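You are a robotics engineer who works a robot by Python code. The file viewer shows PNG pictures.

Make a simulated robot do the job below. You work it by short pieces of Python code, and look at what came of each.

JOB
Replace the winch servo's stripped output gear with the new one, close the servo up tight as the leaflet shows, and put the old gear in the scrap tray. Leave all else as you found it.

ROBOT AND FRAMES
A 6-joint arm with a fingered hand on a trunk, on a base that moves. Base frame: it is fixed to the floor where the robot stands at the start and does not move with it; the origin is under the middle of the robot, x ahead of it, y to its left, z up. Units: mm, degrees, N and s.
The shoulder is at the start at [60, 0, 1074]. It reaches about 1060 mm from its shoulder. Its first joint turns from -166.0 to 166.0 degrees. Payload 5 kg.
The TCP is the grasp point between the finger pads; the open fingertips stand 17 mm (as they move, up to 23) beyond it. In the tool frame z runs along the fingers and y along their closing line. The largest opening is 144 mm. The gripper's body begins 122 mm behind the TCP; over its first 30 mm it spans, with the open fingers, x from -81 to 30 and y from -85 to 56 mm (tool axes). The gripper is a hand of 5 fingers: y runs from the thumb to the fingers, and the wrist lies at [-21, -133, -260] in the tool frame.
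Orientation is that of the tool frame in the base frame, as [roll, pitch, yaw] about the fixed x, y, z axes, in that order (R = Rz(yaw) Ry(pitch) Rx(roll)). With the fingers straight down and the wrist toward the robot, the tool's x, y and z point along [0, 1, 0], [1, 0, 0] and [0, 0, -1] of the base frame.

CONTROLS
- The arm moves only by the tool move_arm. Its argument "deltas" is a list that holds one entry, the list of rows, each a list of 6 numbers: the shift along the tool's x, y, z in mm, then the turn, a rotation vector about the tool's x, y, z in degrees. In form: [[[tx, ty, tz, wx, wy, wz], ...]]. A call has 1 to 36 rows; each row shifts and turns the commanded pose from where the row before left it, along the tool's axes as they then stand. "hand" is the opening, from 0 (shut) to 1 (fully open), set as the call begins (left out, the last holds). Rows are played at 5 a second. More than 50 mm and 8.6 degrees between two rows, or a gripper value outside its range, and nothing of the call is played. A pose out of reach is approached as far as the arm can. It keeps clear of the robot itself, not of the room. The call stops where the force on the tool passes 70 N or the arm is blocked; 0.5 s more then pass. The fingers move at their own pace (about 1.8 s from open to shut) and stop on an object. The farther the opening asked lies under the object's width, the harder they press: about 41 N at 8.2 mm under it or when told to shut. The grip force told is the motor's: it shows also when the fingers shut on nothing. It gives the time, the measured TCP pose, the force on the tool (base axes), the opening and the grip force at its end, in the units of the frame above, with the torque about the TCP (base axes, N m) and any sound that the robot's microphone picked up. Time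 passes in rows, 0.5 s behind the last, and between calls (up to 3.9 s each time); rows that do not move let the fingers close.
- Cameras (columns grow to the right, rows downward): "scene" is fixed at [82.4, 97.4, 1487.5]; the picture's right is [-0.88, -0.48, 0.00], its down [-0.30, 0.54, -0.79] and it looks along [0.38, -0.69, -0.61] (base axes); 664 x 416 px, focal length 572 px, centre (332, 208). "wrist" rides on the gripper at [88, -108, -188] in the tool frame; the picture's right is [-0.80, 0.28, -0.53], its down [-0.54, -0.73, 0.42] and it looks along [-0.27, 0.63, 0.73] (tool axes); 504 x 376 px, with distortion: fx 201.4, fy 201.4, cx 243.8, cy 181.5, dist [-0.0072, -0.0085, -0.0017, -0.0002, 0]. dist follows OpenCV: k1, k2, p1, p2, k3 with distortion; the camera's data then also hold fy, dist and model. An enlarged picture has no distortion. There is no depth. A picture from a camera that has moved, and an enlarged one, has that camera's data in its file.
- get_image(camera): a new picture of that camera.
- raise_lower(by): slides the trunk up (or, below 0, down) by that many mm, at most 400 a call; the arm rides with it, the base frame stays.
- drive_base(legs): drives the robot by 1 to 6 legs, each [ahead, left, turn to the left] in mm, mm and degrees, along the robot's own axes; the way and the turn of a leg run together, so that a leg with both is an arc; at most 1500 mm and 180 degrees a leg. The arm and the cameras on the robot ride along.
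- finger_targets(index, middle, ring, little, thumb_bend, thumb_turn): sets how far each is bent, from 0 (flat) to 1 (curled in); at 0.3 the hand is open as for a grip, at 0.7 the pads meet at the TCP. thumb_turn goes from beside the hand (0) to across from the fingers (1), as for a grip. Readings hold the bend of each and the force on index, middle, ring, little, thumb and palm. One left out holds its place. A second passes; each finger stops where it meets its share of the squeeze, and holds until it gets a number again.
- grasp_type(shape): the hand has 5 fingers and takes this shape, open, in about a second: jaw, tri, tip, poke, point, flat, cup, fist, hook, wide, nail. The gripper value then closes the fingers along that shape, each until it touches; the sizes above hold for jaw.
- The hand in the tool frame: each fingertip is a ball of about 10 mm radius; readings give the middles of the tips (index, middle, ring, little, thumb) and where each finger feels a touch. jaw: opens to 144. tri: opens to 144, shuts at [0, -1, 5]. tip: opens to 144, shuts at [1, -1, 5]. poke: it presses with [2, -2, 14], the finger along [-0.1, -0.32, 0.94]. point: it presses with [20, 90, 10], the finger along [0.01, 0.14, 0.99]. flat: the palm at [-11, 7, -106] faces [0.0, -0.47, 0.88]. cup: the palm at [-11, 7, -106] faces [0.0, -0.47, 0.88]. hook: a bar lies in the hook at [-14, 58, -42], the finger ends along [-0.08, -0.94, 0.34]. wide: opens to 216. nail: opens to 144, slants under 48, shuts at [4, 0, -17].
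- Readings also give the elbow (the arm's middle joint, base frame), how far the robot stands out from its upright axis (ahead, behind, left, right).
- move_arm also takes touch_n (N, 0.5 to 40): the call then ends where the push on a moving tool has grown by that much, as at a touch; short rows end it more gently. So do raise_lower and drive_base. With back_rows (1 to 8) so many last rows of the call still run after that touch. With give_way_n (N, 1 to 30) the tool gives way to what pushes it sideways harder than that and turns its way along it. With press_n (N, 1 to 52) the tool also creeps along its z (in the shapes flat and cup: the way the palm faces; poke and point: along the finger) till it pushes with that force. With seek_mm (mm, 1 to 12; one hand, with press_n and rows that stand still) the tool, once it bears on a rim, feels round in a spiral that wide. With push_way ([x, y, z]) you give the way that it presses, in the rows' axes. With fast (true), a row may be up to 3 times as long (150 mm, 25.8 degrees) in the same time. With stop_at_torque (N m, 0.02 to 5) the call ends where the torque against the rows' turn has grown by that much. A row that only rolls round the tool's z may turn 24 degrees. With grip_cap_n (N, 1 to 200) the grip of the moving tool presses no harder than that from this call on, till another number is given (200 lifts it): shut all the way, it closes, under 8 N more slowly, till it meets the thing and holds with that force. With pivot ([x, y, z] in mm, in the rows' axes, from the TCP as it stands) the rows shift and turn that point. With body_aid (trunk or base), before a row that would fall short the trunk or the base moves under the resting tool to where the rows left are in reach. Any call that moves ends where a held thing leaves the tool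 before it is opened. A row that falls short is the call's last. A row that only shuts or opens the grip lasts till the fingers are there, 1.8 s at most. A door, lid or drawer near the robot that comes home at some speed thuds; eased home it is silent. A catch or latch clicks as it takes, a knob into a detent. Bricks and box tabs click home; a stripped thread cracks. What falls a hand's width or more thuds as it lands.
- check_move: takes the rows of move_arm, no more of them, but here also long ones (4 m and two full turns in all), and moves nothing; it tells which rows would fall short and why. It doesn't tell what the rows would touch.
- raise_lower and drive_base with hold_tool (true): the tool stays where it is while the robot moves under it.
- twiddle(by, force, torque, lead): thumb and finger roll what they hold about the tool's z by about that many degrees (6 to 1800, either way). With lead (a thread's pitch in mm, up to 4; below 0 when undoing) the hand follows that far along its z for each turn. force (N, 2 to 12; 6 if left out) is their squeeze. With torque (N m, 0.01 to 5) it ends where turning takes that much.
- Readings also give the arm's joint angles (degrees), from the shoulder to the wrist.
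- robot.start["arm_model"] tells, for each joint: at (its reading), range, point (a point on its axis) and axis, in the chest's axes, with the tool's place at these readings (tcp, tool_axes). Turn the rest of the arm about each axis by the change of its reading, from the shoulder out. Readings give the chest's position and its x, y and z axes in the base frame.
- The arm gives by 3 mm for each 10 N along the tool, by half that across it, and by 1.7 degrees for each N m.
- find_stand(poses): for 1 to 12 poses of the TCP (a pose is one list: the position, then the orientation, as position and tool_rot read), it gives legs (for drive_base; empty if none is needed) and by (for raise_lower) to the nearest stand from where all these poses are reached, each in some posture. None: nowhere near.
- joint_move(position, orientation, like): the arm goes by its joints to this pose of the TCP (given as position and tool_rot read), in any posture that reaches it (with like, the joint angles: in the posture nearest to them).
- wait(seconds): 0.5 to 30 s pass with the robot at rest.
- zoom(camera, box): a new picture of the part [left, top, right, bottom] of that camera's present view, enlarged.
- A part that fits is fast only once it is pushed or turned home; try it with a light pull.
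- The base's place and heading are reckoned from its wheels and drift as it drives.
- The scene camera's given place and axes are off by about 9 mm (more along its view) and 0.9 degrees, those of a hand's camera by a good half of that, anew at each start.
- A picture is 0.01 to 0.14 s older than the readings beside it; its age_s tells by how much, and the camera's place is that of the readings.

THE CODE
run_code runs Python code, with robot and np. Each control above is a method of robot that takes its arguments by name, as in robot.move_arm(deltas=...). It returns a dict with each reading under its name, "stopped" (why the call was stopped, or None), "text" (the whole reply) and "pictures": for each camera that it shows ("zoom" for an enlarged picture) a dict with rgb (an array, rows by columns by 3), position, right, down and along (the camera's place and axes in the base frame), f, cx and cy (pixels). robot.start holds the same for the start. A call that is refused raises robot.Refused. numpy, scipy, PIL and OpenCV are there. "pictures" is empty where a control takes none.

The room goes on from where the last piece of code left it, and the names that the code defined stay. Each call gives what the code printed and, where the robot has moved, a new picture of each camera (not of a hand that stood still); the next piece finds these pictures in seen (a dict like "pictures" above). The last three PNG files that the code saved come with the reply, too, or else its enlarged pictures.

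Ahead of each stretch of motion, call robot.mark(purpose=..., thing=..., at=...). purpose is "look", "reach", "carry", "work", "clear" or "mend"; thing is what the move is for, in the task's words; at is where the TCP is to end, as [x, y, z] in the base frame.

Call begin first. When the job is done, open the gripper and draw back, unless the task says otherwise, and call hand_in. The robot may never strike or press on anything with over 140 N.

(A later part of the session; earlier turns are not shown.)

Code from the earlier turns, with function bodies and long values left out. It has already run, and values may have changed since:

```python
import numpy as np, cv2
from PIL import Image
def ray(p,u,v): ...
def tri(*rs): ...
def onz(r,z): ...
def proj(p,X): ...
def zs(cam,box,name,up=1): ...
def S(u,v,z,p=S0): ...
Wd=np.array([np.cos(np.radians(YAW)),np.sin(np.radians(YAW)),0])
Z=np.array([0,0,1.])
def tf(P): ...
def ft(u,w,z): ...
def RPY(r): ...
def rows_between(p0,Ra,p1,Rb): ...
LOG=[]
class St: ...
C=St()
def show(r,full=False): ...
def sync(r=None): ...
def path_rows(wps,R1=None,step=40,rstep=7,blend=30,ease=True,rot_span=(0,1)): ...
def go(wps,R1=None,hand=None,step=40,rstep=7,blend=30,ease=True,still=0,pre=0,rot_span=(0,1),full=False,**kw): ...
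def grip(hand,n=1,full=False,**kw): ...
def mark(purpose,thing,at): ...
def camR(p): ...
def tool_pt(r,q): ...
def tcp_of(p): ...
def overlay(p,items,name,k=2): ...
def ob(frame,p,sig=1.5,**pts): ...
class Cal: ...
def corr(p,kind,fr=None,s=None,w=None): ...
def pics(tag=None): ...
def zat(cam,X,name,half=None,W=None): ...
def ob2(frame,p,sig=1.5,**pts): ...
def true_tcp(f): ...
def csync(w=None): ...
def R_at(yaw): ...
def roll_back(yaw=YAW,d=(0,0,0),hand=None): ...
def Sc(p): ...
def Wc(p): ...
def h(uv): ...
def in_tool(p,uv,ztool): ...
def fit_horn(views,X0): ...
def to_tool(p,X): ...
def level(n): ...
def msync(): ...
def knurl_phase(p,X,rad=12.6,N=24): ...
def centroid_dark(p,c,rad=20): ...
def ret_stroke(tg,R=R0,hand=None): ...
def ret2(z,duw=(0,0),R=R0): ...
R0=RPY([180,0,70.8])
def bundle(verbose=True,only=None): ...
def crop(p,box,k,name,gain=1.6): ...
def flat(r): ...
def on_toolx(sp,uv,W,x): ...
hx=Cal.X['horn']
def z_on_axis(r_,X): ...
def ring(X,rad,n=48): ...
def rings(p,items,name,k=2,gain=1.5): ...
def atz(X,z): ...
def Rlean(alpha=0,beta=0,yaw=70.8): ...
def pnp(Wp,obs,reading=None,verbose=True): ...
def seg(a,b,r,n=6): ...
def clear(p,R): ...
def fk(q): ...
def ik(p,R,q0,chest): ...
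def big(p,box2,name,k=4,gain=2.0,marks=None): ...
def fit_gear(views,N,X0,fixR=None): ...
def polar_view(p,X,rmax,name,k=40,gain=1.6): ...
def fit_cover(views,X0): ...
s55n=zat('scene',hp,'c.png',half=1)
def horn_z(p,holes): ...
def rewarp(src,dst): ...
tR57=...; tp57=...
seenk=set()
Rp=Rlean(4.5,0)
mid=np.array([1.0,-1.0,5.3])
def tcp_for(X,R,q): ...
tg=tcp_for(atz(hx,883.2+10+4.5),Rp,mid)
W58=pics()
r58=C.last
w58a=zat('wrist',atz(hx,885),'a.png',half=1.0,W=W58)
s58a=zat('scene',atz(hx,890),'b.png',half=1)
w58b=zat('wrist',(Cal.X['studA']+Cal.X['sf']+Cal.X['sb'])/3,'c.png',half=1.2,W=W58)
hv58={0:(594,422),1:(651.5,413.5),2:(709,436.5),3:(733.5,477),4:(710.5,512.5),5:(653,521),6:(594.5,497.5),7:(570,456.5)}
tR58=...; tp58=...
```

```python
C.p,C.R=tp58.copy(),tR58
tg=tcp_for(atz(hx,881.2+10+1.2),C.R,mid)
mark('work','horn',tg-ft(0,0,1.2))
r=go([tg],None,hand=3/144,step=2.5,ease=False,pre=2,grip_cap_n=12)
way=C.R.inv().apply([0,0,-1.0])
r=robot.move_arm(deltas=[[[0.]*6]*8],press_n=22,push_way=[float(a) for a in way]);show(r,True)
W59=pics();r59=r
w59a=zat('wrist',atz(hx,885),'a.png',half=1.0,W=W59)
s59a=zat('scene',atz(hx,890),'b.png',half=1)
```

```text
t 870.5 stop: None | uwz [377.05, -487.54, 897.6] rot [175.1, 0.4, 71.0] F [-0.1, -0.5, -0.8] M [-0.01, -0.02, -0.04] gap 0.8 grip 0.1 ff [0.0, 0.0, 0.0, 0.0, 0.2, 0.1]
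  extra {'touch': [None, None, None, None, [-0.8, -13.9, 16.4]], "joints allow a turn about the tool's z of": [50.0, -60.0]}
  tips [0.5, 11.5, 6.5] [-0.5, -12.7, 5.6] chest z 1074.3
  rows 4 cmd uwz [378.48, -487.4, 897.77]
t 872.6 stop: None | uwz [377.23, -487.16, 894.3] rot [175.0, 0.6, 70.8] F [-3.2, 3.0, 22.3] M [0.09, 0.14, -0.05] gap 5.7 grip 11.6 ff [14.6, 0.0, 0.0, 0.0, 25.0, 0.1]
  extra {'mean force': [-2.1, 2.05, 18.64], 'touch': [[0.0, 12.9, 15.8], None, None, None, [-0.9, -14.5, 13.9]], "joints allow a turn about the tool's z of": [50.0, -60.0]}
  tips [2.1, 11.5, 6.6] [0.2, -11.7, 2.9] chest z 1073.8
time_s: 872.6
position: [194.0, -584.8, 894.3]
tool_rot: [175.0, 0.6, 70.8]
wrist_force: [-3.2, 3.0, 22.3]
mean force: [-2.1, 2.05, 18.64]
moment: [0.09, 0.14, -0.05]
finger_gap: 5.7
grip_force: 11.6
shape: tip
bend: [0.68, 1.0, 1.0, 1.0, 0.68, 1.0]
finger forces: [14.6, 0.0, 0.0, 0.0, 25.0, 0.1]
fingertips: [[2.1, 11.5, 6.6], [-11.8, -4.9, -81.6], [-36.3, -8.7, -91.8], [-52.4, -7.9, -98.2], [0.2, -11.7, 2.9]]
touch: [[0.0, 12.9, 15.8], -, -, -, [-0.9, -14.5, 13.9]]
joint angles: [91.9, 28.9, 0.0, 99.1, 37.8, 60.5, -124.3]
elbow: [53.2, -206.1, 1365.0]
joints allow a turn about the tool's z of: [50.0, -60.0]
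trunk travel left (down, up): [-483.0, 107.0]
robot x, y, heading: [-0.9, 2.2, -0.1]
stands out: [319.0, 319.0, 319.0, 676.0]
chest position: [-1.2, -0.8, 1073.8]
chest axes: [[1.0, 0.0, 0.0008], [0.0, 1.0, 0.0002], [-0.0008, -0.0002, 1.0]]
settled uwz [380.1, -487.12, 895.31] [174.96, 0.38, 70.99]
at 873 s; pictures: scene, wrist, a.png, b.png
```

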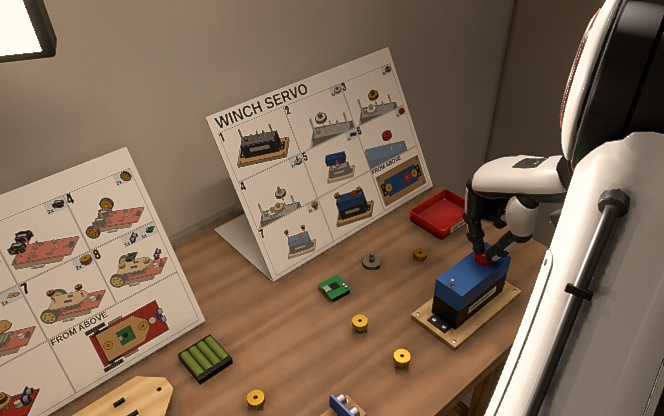

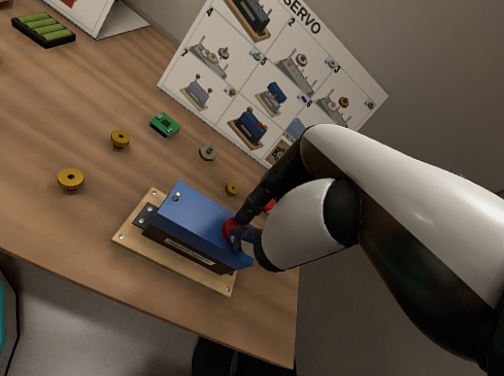

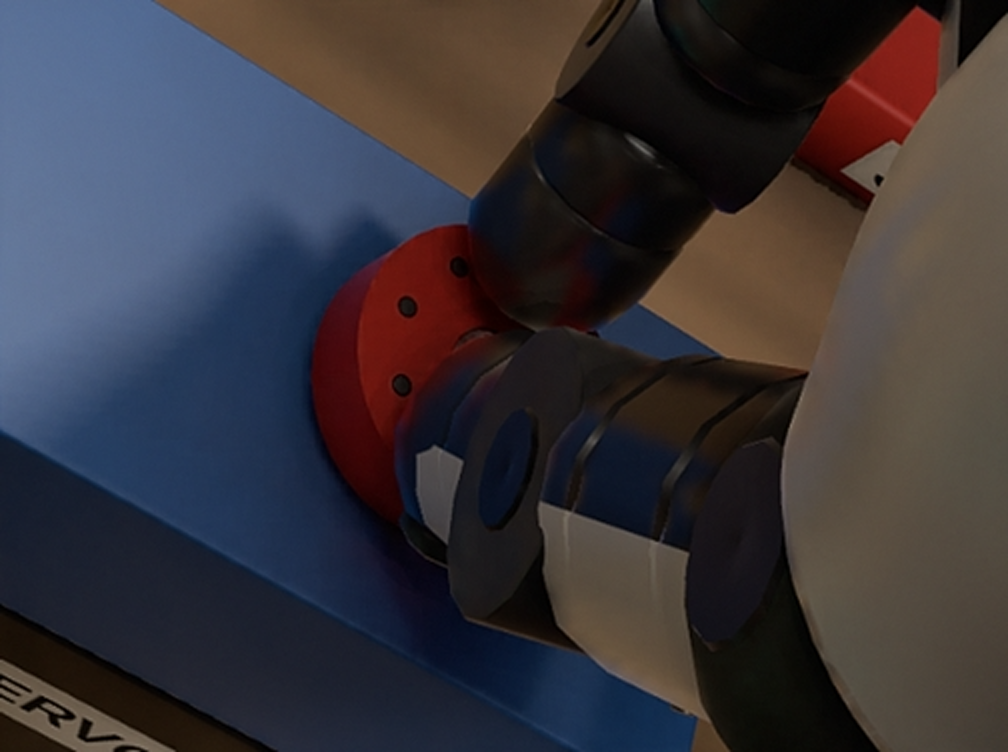

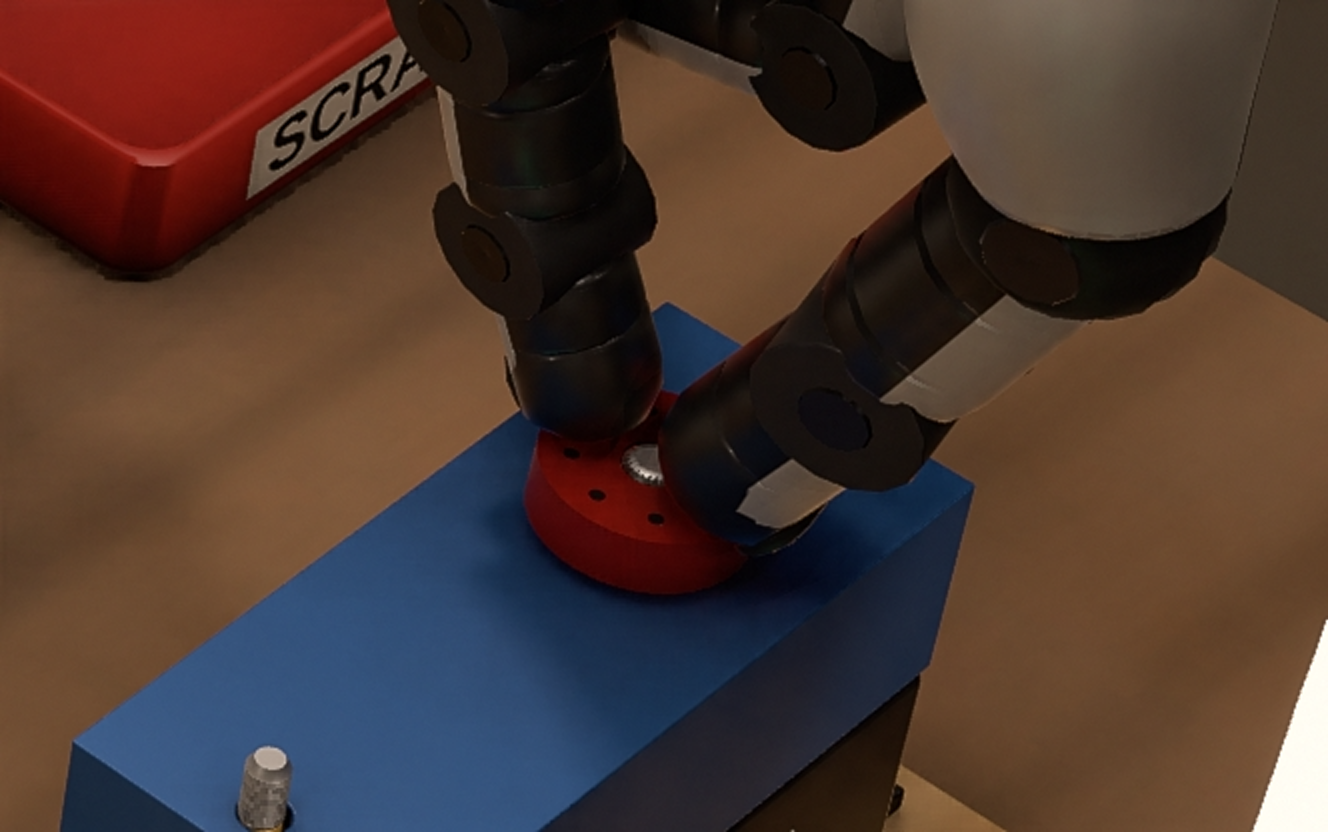

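```python
for r_ in LOG:
    if r_['time_s']<312 or 333<r_['time_s']<735:
        ex={k:v for k,v in r_.items() if k not in ('stopped','text','time_s','position','tool_rot','wrist_force','moment','finger_gap','grip_force','shape','bend','finger forces','fingertips','joint angles','elbow','trunk travel left (down, up)','robot x, y, heading','stands out','chest position','chest axes','pictures','touch','mean force')}
        print(r_['time_s'],r_['stopped'] and r_['stopped'][:60],tf(np.array(r_['position'])).round(1),r_['tool_rot'],r_['wrist_force'],r_['moment'][2],r_['finger_gap'],r_['grip_force'],str(ex)[:330])
```

```text
0.9 None [ 172.7 -433.3 1011.1] [179.9, -0.2, 89.9] [-0.4, -0.4, 0.3] 0.03 140.0 0.0 {}
4.0 None [ 373.5 -410.   935.7] [180.0, 0.1, 70.6] [-0.5, -0.1, -0.3] 0.01 46.5 0.1 {"joints allow a turn about the tool's z of": [40.0, -60.0]}
5.5 None [ 378.7 -407.7  893.4] [180.0, 0.0, 70.7] [0.1, 0.1, -0.2] 0.01 37.2 0.1 {"joints allow a turn about the tool's z of": [40.0, -70.0]}
6.2 None [ 378.7 -409.5  892.4] [180.0, 0.0, 70.6] [-0.8, 1.5, 0.0] -0.01 31.2 13.4 {"joints allow a turn about the tool's z of": [40.0, -70.0]}
77.6 None [ 376.8 -407.3  895.9] [179.7, 0.8, 120.3] [0.6, 0.2, 1.3] 0.0 34.6 0.0 {'fingers rolled': -410.0, 'strokes': 7}
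79.4 None [ 377.6 -409.9  891.8] [179.8, 0.1, 70.6] [0.3, 0.6, -0.1] -0.01 34.6 0.1 {"joints allow a turn about the tool's z of": [40.0, -60.0]}
149.3 None [ 378.1 -407.2  893. ] [179.9, 0.7, 110.8] [0.4, -0.2, -0.4] 0.0 31.1 0.0 {'fingers rolled': -400.0, 'strokes': 7}
151.1 None [ 378.5 -407.   892.7] [179.3, 0.3, 70.5] [1.0, 0.3, 0.0] 0.02 31.0 0.0 {"joints allow a turn about the tool's z of": [40.0, -60.0]}
220.4 None [ 378.  -408.   895.2] [179.2, 1.6, 110.8] [0.6, 0.3, -0.4] -0.01 27.4 0.1 {'fingers rolled': -400.0, 'strokes': 7}
222.1 None [ 378.  -407.7  895.1] [178.5, 0.6, 70.2] [-0.3, 0.5, -0.2] -0.04 27.3 0.0 {"joints allow a turn about the tool's z of": [40.0, -60.0]}
276.2 it has come off its thread and is still held [ 377.2 -407.8  900.3] [178.5, 2.3, 110.3] [-0.1, 0.4, -0.1] 0.03 20.9 7.6 {'fingers rolled': -340.0, 'strokes': 6}
279.2 None [ 368.3 -299.   813.9] [178.4, 2.3, 70.5] [-0.2, 0.1, 0.1] -0.01 18.5 41.0 {"joints allow a turn about the tool's z of": [30.0, -70.0]}
281.8 stopped in row 10: the force on the tool changed by as much  [ 368.2 -298.4  801.9] [178.4, 2.3, 70.5] [-0.7, 0.7, 0.8] 0.01 18.3 41.2 {"joints allow a turn about the tool's z of": [30.0, -70.0], 'stopped in row 10': "the force on the tool changed by as much as was asked; the commanded pose now lies on the row's line, as far along as the tool got"}
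282.3 None [ 368.3 -298.3  801.9] [178.4, 2.3, 70.5] [0.3, 0.1, 0.9] 0.01 18.4 40.9 {}
284.0 None [ 368.5 -298.3  801.6] [178.4, 2.3, 70.5] [0.2, 0.6, -0.9] 0.02 40.1 0.0 {"joints allow a turn about the tool's z of": [30.0, -70.0]}
287.2 None [ 377.4 -486.2  921.2] [-179.9, 0.1, 70.7] [-0.5, 0.3, 0.3] 0.03 40.2 0.1 {"joints allow a turn about the tool's z of": [40.0, -60.0]}
288.1 None [ 377.6 -486.2  921.2] [-179.9, 0.1, 70.7] [1.2, -0.4, 0.5] 0.0 128.7 0.0 {}
301.2 None [ 377.1 -485.8  898.3] [-179.9, 0.1, 70.2] [-0.3, 0.1, 0.2] 0.01 39.9 0.0 {"joints allow a turn about the tool's z of": [40.0, -60.0]}
303.3 None [ 376.8 -490.4  871.3] [-179.8, -0.1, 70.6] [-0.1, -0.4, -0.2] 0.02 39.1 0.0 {"joints allow a turn about the tool's z of": [40.0, -60.0]}
305.6 stopped in row 9: the force on the tool changed by as much a [ 378.2 -489.4  862.3] [-179.8, -0.1, 70.6] [0.4, 0.5, 0.8] 0.0 40.2 0.0 {"joints allow a turn about the tool's z of": [50.0, -60.0], 'stopped in row 9': "the force on the tool changed by as much as was asked; the commanded pose now lies on the row's line, as far along as the tool got"}
307.1 None [ 378.2 -490.5  865. ] [-179.9, 0.0, 70.6] [-1.7, -0.3, 1.4] 0.01 32.3 19.7 {"joints allow a turn about the tool's z of": [50.0, -60.0]}
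309.4 None [ 378.2 -490.4  865.2] [-179.8, -0.1, 70.6] [0.0, 0.6, 0.5] 0.04 40.3 0.1 {"joints allow a turn about the tool's z of": [50.0, -60.0]}
310.9 None [ 377.9 -488.3  901.1] [-179.8, 0.0, 70.6] [0.1, -0.2, -0.1] 0.03 40.3 0.1 {"joints allow a turn about the tool's z of": [40.0, -60.0]}
311.8 None [ 378.6 -488.5  901.3] [179.6, 0.1, 70.7] [0.3, -0.5, 0.2] -0.03 137.0 0.1 {}
333.6 None [ 377.5 -518.7  904.5] [179.6, -0.4, 70.8] [-0.1, -0.1, -1.1] -0.03 43.3 0.0 {"joints allow a turn about the tool's z of": [40.0, -60.0]}
335.3 None [ 378.1 -519.8  891.7] [179.5, -0.4, 70.8] [0.3, -0.5, 0.1] -0.04 30.3 0.1 {"joints allow a turn about the tool's z of": [50.0, -60.0]}
336.8 None [ 378.3 -520.   891.5] [179.5, -0.3, 70.7] [-0.7, -3.0, 0.6] -0.02 20.2 17.1 {"joints allow a turn about the tool's z of": [50.0, -60.0]}
343.9 None [ 377.4 -518.3  893.4] [179.4, 0.4, 114.5] [1.2, -0.2, -0.8] -0.01 33.5 0.0 {"joints allow a turn about the tool's z of": [90.0, -10.0]}
345.6 None [ 378.5 -520.1  890.4] [-179.8, -0.1, 70.6] [-1.0, 0.0, -0.1] -0.04 33.5 0.1 {"joints allow a turn about the tool's z of": [40.0, -60.0]}
418.6 None [ 377.4 -517.2  891.8] [180.0, 0.6, 110.6] [-0.7, 0.4, 0.1] -0.03 28.9 0.1 {'fingers rolled': -400.0, 'strokes': 7}
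420.5 None [ 380.3 -519.3  894.7] [-179.9, 0.0, 70.5] [-0.3, 0.6, 0.9] -0.03 28.9 0.1 {"joints allow a turn about the tool's z of": [40.0, -60.0]}
491.9 None [ 378.8 -517.4  895.5] [179.5, 0.9, 110.4] [-1.1, 0.6, -0.2] 0.02 31.3 0.1 {'fingers rolled': -400.0, 'strokes': 7}
493.4 None [ 376.9 -518.9  893.8] [179.8, -0.1, 70.7] [-1.2, -0.6, -0.8] -0.03 31.4 0.1 {"joints allow a turn about the tool's z of": [40.0, -60.0]}
566.4 None [ 378.5 -517.6  894.9] [179.6, 0.4, 110.5] [-0.1, 0.6, 0.1] 0.0 27.2 0.1 {'fingers rolled': -400.0, 'strokes': 7}
567.9 None [ 378.6 -515.9  895.1] [179.7, -0.2, 70.3] [-0.7, 1.1, -0.7] 0.0 27.2 0.0 {"joints allow a turn about the tool's z of": [40.0, -60.0]}
643.4 None [ 367.8 -504.   894.7] [179.6, 0.6, 106.2] [0.0, 0.7, -0.7] 0.01 27.5 0.1 {'fingers rolled': -336.0, 'strokes': 8}
644.8 None [ 368.6 -504.   897. ] [180.0, 0.0, 70.7] [1.4, 0.5, -0.9] 0.05 27.2 0.1 {"joints allow a turn about the tool's z of": [40.0, -60.0]}
655.5 the grip shut on nothing [ 369.  -499.9  898.4] [179.9, 0.5, 81.7] [0.3, 0.2, 1.3] 0.0 0.0 8.0 {'fingers rolled': -10.0, 'strokes': 1}
658.8 None [ 378.  -519.8  896.6] [-179.9, -0.3, 70.6] [0.4, -0.4, -0.3] -0.01 40.6 0.0 {"joints allow a turn about the tool's z of": [40.0, -60.0]}
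659.4 None [ 376.4 -518.4  895.3] [-179.9, -0.2, 70.6] [-0.6, -0.7, 0.6] 0.0 36.7 1.3 {"joints allow a turn about the tool's z of": [40.0, -60.0]}
732.0 None [ 373.4 -514.6  897.8] [179.1, -0.7, 110.4] [-0.1, -1.2, 0.1] 0.0 26.0 0.0 {'fingers rolled': -400.0, 'strokes': 7}
733.1 None [ 378.9 -519.3  894.9] [179.7, 0.2, 110.5] [1.3, 0.5, 0.4] 0.02 31.1 0.0 {"joints allow a turn about the tool's z of": [80.0, -20.0]}
734.8 None [ 378.5 -519.8  895. ] [179.8, 0.2, 110.5] [-1.5, -2.0, 0.4] 0.04 20.7 9.7 {"joints allow a turn about the tool's z of": [80.0, -20.0]}
at 873 s; pictures: none, as the robot has not moved
```

```python
C.p=atz(C.p,889.0)
nA=ft(370.1,-298.1,803.2)
qn=np.array([0.9,-0.6,0.0])     # nut's top centre in the tool frame
tg=tcp_for(nA,R0,qn)+ft(0,0,12)
mark('clear','horn',atz(C.p,915))
r=go([atz(C.p,903)],None,step=7,ease=False) if False else None
mark('reach','thumb nut',tg-ft(0,0,12))
p0=C.p.copy()
rows,pe,Re=path_rows([atz(p0,922),atz(tg,922)+ft(0,-30,0),atz(tg,850),tg],R0,step=32,blend=28)
# the fingers open once they are off the horn: first two rows alone
r=robot.move_arm(deltas=[rows+[[0.]*6]],hand=36/144);show(r);C.p,C.R=pe,Re
W60=pics();r60=r
w60a=zat('wrist',nA,'a.png',half=1.0,W=W60)
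s60a=zat('scene',atz(hx,890),'b.png',half=1)
```

```text
t 875.8 stop: None | uwz [370.71, -299.15, 810.8] rot [179.6, 0.1, 70.9] F [0.2, -0.3, 0.2] M [0.04, -0.01, 0.03] gap 35.4 grip 0.0 ff [0.1, 0.1, 0.1, 0.0, 0.1, 0.0]
  extra {"joints allow a turn about the tool's z of": [30.0, -70.0]}
  tips [0.5, 29.3, 6.4] [0.0, -30.3, 3.9] chest z 1073.8
settled uwz [371.44, -300.33, 810.98] [179.69, -0.01, 70.97]
at 876 s; pictures: scene, wrist, a.png, b.png
```

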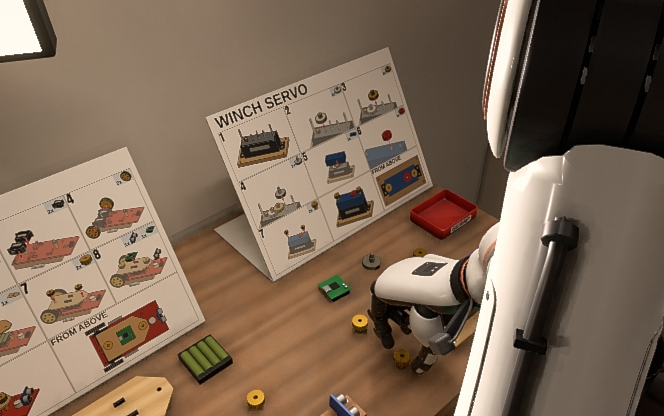

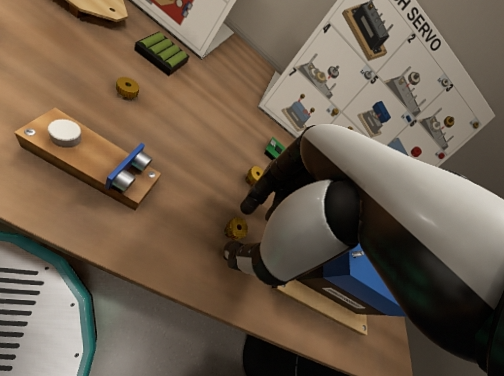

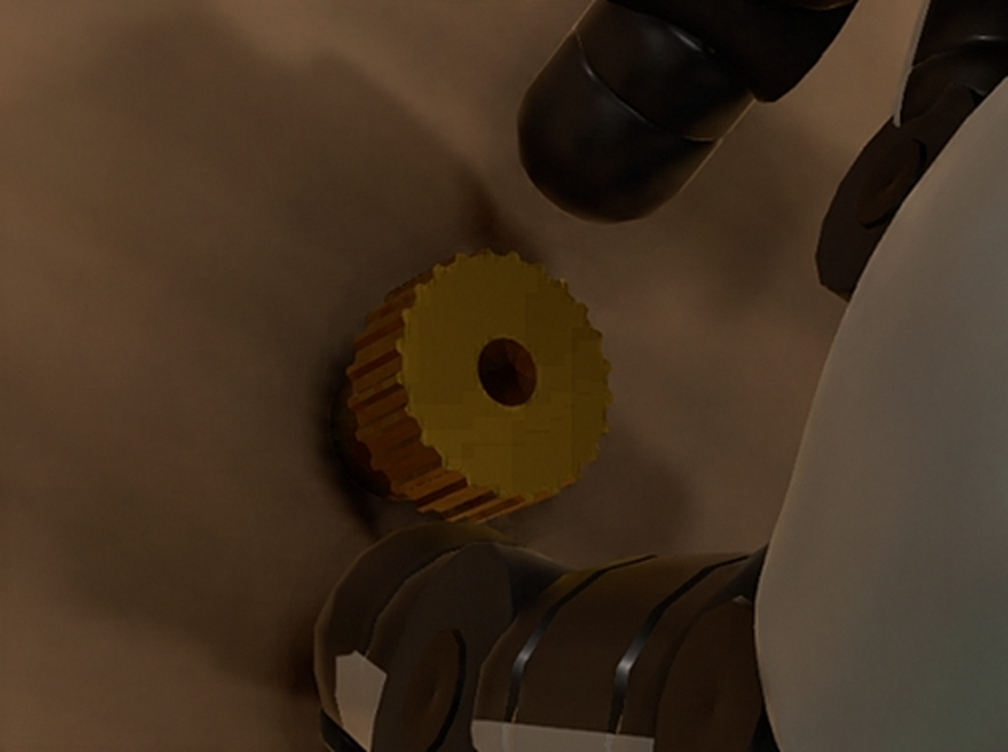

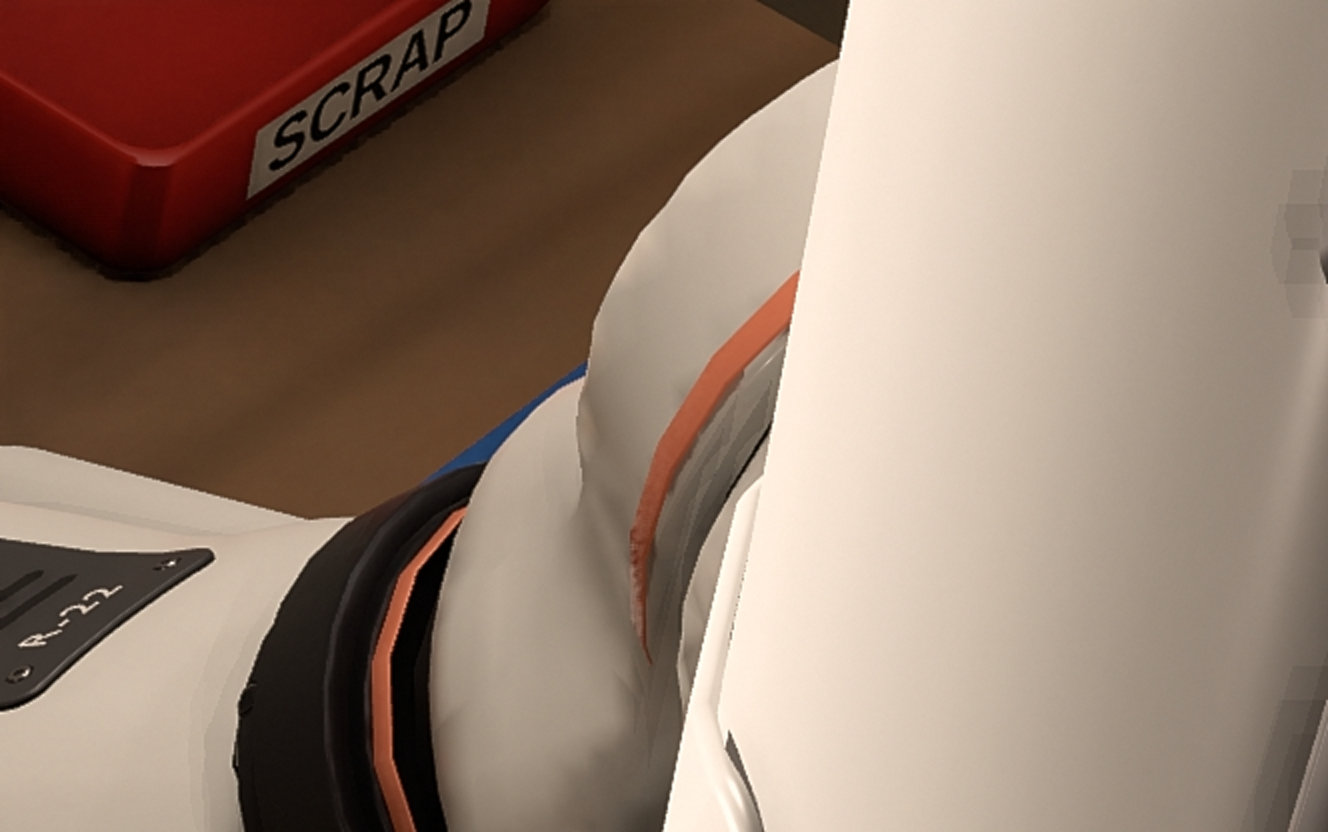

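```python
nA=onz(ray(Sc(s55n),*h((653,467))),803.2) if False else None
```

```text
at 876 s; pictures: none, as the robot has not moved
```

```python
nA=onz(ray(Sc(s55n),*h((653,467))),803.2);print('nut A',tf(nA).round(2))
x60,tp60,tR60=pnp(W60,[(w60a,nA,(507.5,371.5))],r60)
print('nut in tool',tR60.inv().apply(nA-tp60).round(2))
C.p,C.R=tp60.copy(),tR60
tg=tcp_for(nA,R0,np.array([0.9,-0.6,-0.5]))
print(tf(tg))
r=go([atz(tg,tg[2]+4),tg],R0,step=4,blend=2,still=1)
W61=pics();r61=r
w61a=zat('wrist',nA,'a.png',half=1.0,W=W61)
```

```text
nut A [ 370.2 -297.8  803.2]
pnp d [0.22, 0.83, -0.41, 0.0, 0.0, -0.0] cost 0.7 tcp [371.37, -299.48, 810.56]
nut in tool [ 1.7 -1.2  7.4]
[ 370.8 -298.7  802.7]
t 876.8 stop: None | uwz [370.5, -297.63, 802.6] rot [-179.6, 0.0, 70.3] F [-0.3, 1.1, 0.6] M [0.02, -0.02, 0.02] gap 35.4 grip 0.1 ff [0.1, 0.0, 0.1, 0.0, 0.0, 0.0]
  extra {"joints allow a turn about the tool's z of": [30.0, -70.0]}
  tips [0.5, 29.3, 6.4] [0.0, -30.3, 3.9] chest z 1073.7
  rows 5 cmd uwz [370.8, -298.68, 802.7]
settled uwz [371.0, -299.91, 802.71] [-179.48, -0.21, 70.44]
at 877 s; pictures: scene, wrist, a.png
```

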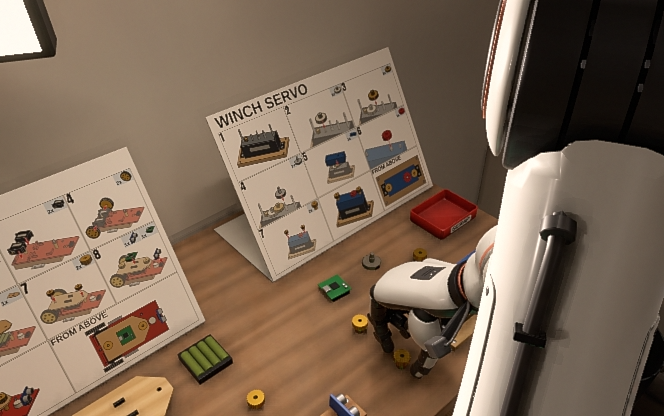

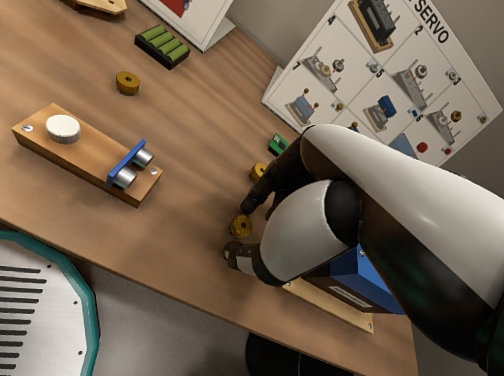

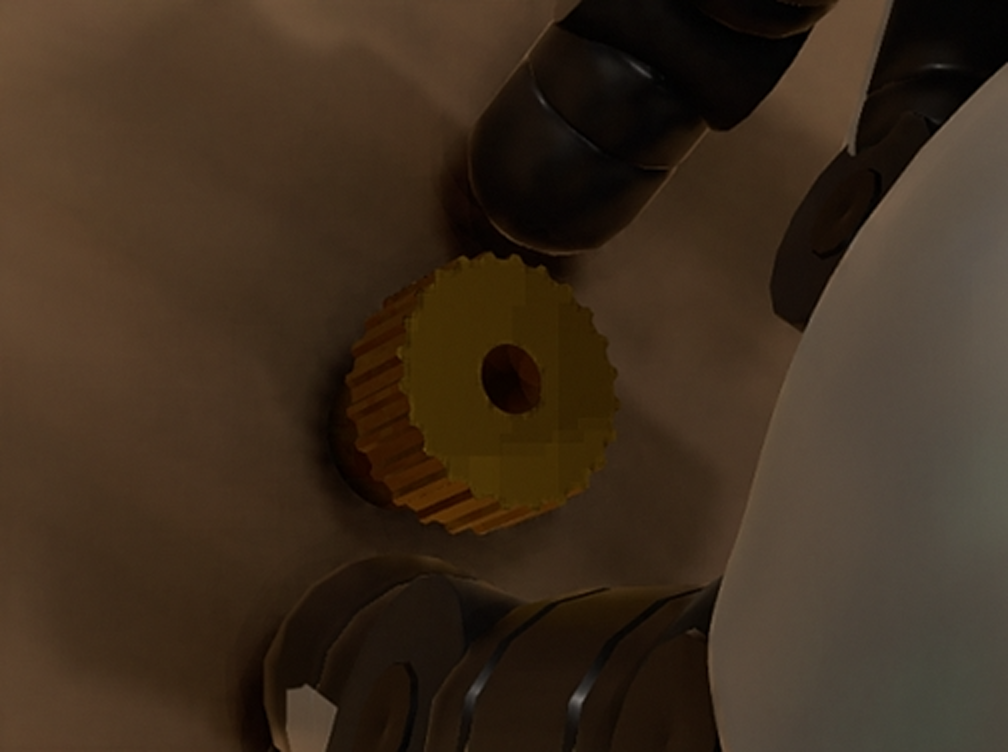

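```python
x61,tp61,tR61=pnp(W61,[(w61a,nA,(511.5,378.5))],r61)
q=tR61.inv().apply(nA-tp61);print('nut in tool',q.round(2))
assert abs(q[0]-0.9)<1.3 and abs(q[1]+0.6)<1.5
r=grip(0,n=2,grip_cap_n=10)
W62=pics();r62=r
w62a=zat('wrist',nA,'a.png',half=1.0,W=W62)
s62a=zat('scene',nA,'b.png',half=1.0)
sA=Cal.X['studA']
for yaw in (125,120,115,35,30,25):
    rows=[[float(a) for a in rows_between(C.p,C.R,atz(sA,905),R_at(70.8))],[0,0,0,0,0,70.8-yaw]]
    c=robot.check_move(deltas=[rows]);print(yaw,c['text'][:200].replace('\n',' | '))
```

```text
pnp d [0.19, 1.09, -0.34, -0.0, -0.0, 0.0] cost 2.1 tcp [370.82, -298.82, 802.37]
nut in tool [ 1.  -0.6 -0.8]
t 878.5 stop: None | uwz [370.5, -297.63, 802.7] rot [-179.7, 0.1, 70.3] F [0.1, 0.4, 0.4] M [0.04, -0.03, -0.05] gap 20.9 grip 10.5 ff [8.5, 0.0, 0.0, 0.1, 8.5, 0.0]
  extra {'mean force': [0.13, 0.16, -0.02], 'touch': [[0.6, 10.9, 4.5], None, None, None, [-0.1, -12.6, 4.3]], "joints allow a turn about the tool's z of": [30.0, -70.0]}
  tips [0.9, 17.5, 5.4] [0.0, -22.5, 4.2] chest z 1073.8
settled uwz [371.0, -299.93, 802.85] [-179.51, -0.15, 70.42]
125 every row is in reach | fingertips at the last pose, as now bent (base frame): [[235.0, -498.0, 900.0], [224.0, -522.0, 983.0], [233.0, -543.0, 994.0], [243.0, -556.0, 1002.0], [202.0, -522.0, 901.0]]
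120 every row is in reach | fingertips at the last pose, as now bent (base frame): [[235.0, -499.0, 900.0], [222.0, -522.0, 983.0], [230.0, -544.0, 994.0], [238.0, -558.0, 1002.0], [201.0, -520.0, 901.0]]
115 every row is in reach | fingertips at the last pose, as now bent (base frame): [[236.0, -501.0, 900.0], [221.0, -522.0, 983.0], [227.0, -545.0, 994.0], [234.0, -559.0, 1002.0], [200.0, -518.0, 901.0]]
35 every row is in reach | fingertips at the last pose, as now bent (base frame): [[231.0, -523.0, 900.0], [208.0, -512.0, 983.0], [187.0, -521.0, 994.0], [174.0, -531.0, 1002.0], [208.0, -491.0, 901.0]]
30 every row is in reach | fingertips at the last pose, as now bent (base frame): [[230.0, -524.0, 900.0], [208.0, -511.0, 983.0], [186.0, -518.0, 994.0], [172.0, -526.0, 1002.0], [209.0, -490.0, 901.0]]
25 every row is in reach | fingertips at the last pose, as now bent (base frame): [[229.0, -525.0, 900.0], [208.0, -509.0, 983.0], [185.0, -515.0, 994.0], [171.0, -522.0, 1002.0], [211.0, -489.0, 901.0]]
at 879 s; pictures: scene, wrist, a.png, b.png
```

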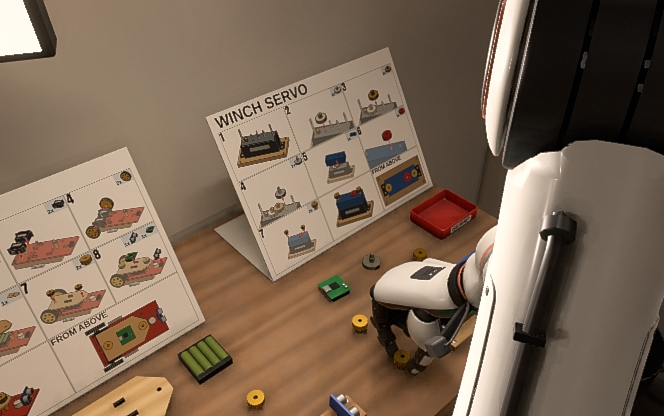

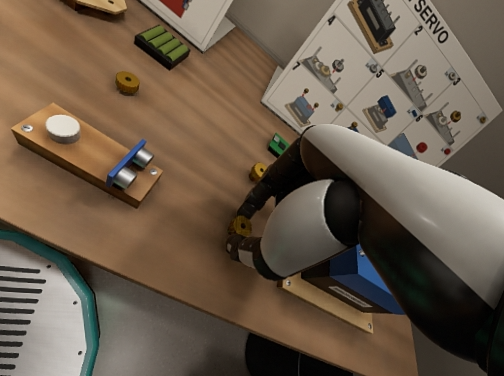

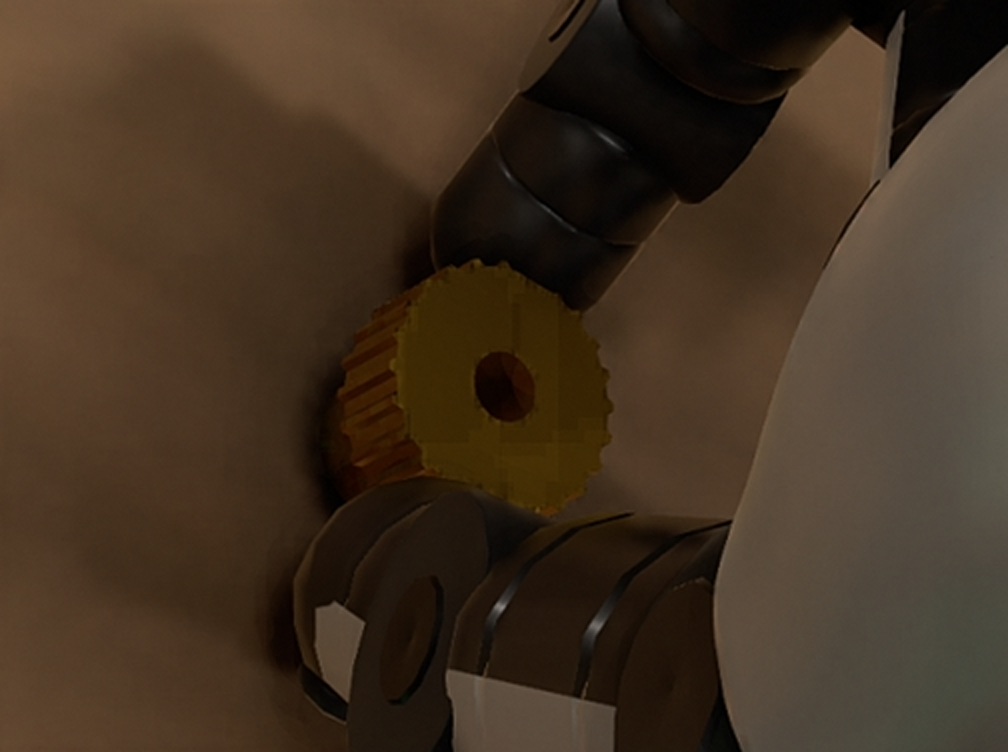

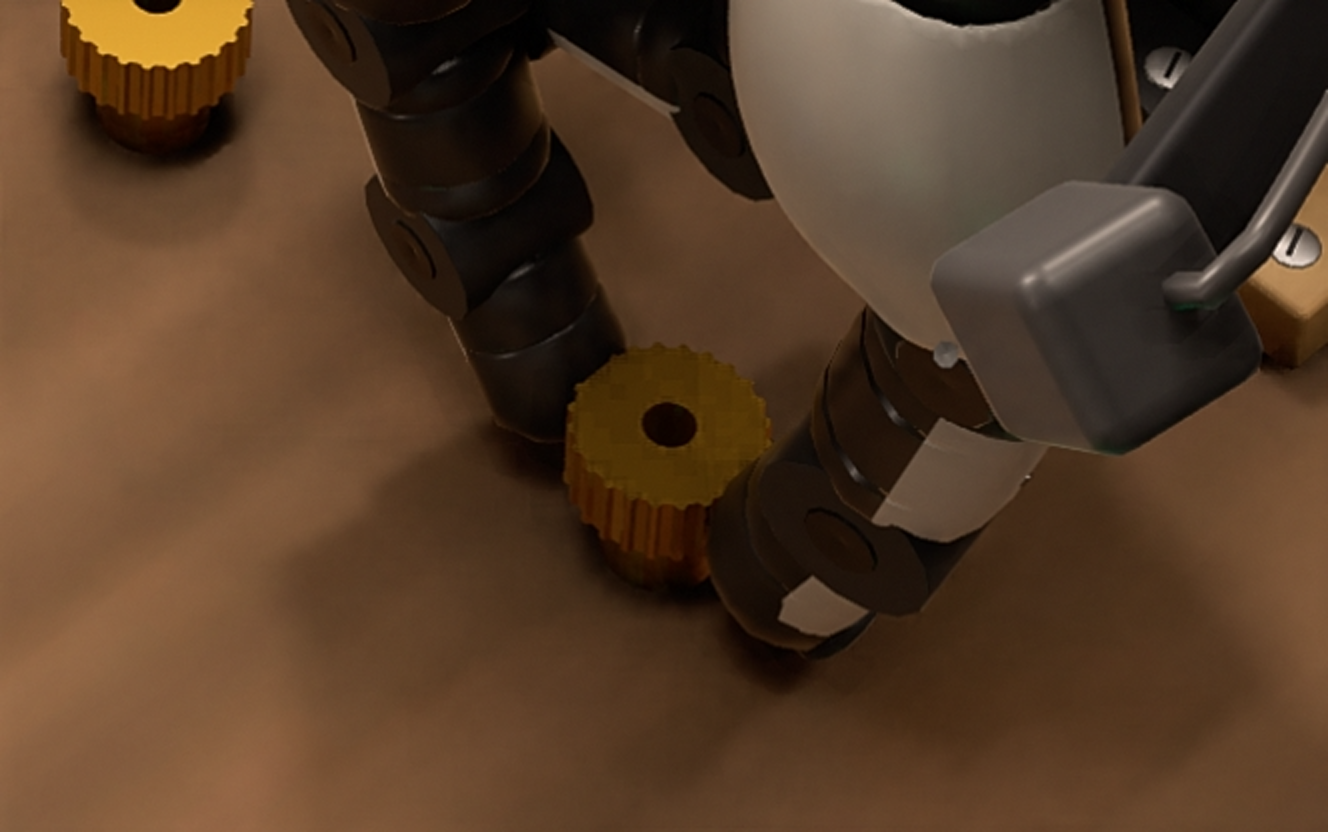

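```python
X,e=tri(ray(corr(w62a,'W',x61),*h((505,386))),ray(Sc(s62a),*h((669,424))));print(tf(X).round(2),e)
qA=tR61.inv().apply(onz(ray(Sc(s62a),*h((669,424))),803.2)-tp61);print('nut in tool',qA.round(2))
C.p=tp61.copy();C.R=RPY([-179.75,0,70.55])
Y0=115
tg=tcp_for(atz(sA,908.5),R_at(Y0),qA)
mark('carry','thumb nut',tg-ft(0,0,11))
p0=C.p.copy()
r=go([atz(p0,925),atz(tg,925),tg],R_at(Y0),step=28,rstep=6,blend=35,rot_span=(0.1,0.95),still=1)
W63=pics();r63=r
w63a=zat('wrist',atz(sA,895),'a.png',half=1.0,W=W63)
s63a=zat('scene',atz(sA,890),'b.png',half=1.0)
w63b=zat('wrist',(Cal.X['sf']+Cal.X['sb'])/2,'c.png',half=1.3,W=W63)
```

```text
[ 369.2 -297.4  803.4] [0.1, 0.1]
nut in tool [ 1.2 -1.5 -0.8]
t 881.5 stop: None | uwz [378.55, -407.5, 908.6] rot [-179.9, 0.0, 115.0] F [0.2, -0.2, -0.4] M [0.0, -0.01, 0.0] gap 21.1 grip 10.2 ff [8.6, 0.0, 0.0, 0.1, 8.7, 0.1]
  extra {'touch': [[1.2, 11.7, 5.0], None, None, None, [0.7, -13.3, 4.1]], "joints allow a turn about the tool's z of": [80.0, -20.0]}
  tips [0.9, 17.5, 5.4] [1.2, -22.8, 4.5] chest z 1072.8
  rows 13 cmd uwz [379.64, -408.11, 907.69]
settled uwz [379.23, -407.16, 908.72] [-179.99, -0.23, 115.19]
at 881 s; pictures: scene, wrist, a.png, b.png, c.png
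```

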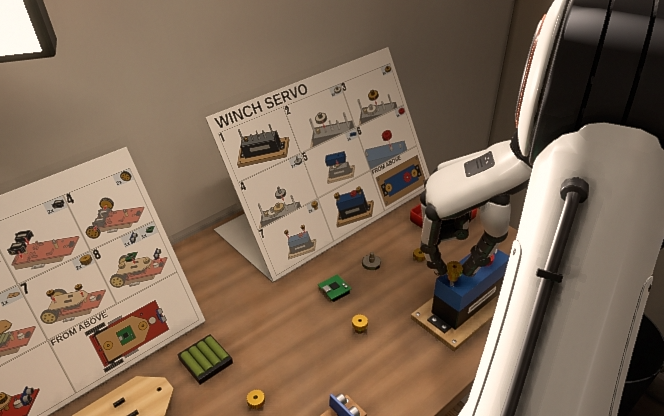

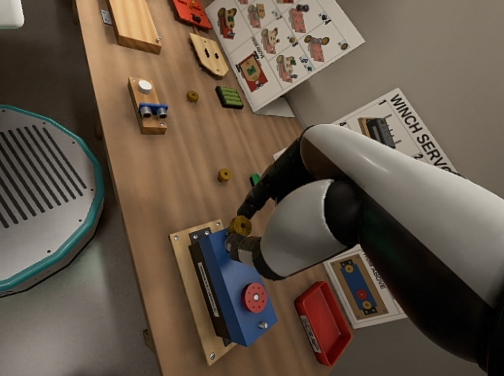

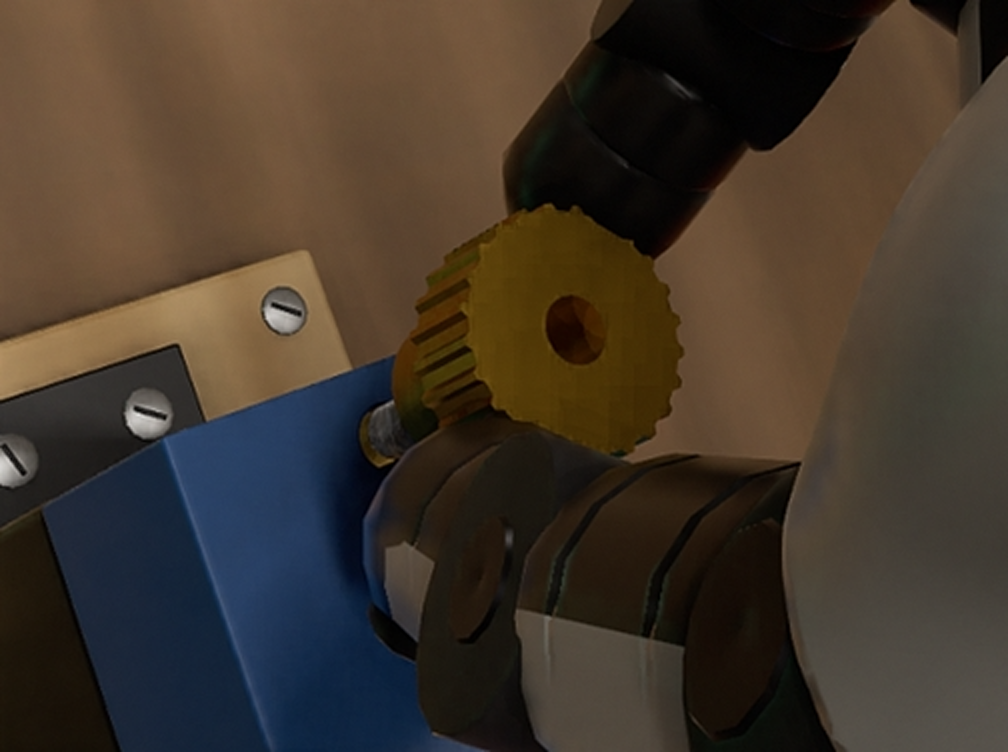

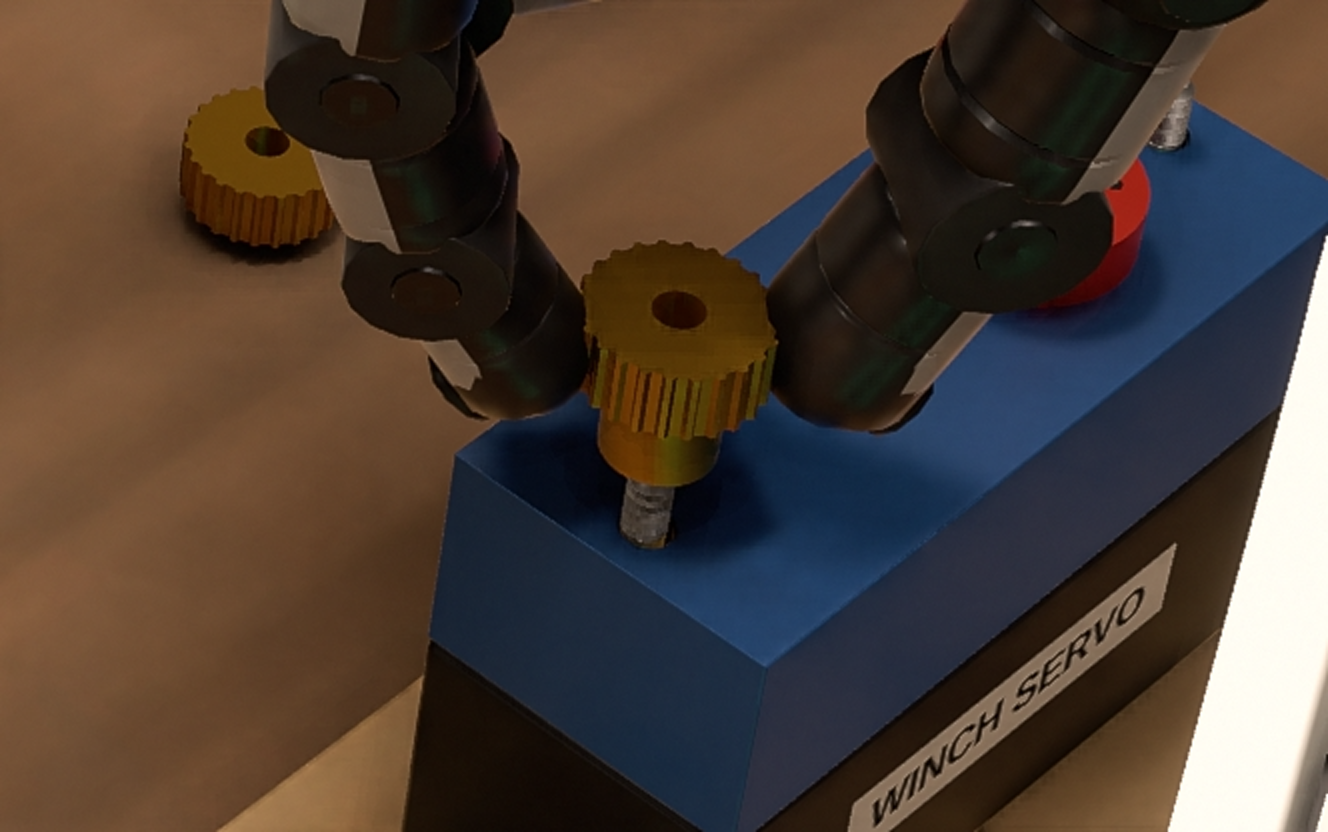

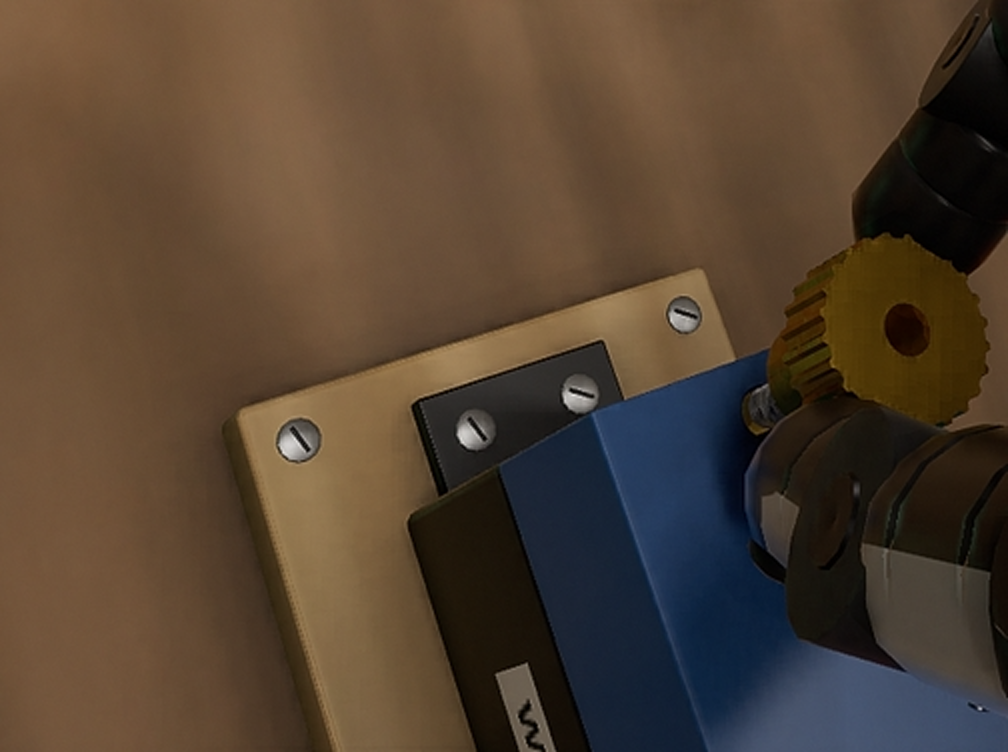

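```python
w63c=zat('wrist',(hx+Cal.X['studB'])/2,'b.png',half=1.0,W=W63)
print((np.array(proj(Wc(w63c),hx))*2).round(), (np.array(proj(Wc(w63c),Cal.X['studB']))*2).round())
x63,tp63,tR63=pnp(W63,[(w63b,'sb',(685.5,314)),(w63b,'sf',(300,439)),(w63b,'tabb',(582,392.5)),(w63b,'tabf',(477,428.5))],r63)
X,e=tri(ray(corr(w63a,'W',x63),*h((576.5,329.5))),ray(Sc(s63a),*h((679,309.5))));print('nut top',tf(X).round(2),e,'in tool',tR63.inv().apply(X-tp63).round(2))
def draw_nut(p,X,name,n=Z):
    im=cv2.resize(p['rgb'],None,fx=2,fy=2,interpolation=cv2.INTER_CUBIC).copy()
    a=np.linspace(0,2*np.pi,48)
    e1=np.cross(n,Wd);e1/=np.linalg.norm(e1);e2=np.cross(n,e1)
    for dz,rad in ((0,12.5),(0,3.3),(11,12.5),(23,7.6)):
        for t in a:
            u,v=np.array(proj(p,X-dz*n+rad*(np.cos(t)*e1+np.sin(t)*e2)))*2-0.5
            cv2.circle(im,(int(round(u)),int(round(v))),1,(0,255,0),-1)
    for z in np.arange(866,881,1.0):
        u,v=np.array(proj(p,atz(sA,z)))*2-0.5;cv2.circle(im,(int(round(u)),int(round(v))),1,(255,0,0),-1)
    Image.fromarray(im).save(name)
draw_nut(Sc(s63a),X,'a.png');draw_nut(corr(w63a,'W',x63),X,'c.png')
```

```text
[445. 207.] [560. 539.]
pnp d [-0.27, -0.24, -0.45, -0.0, 0.03, -0.0] cost 0.7 tcp [379.06, -407.47, 908.27]
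nut top [ 377.3 -407.4  908.9] [0.2, 0.2] in tool [ 1.3 -1.2 -0.6]
at 881 s; pictures: b.png, a.png, c.png
```

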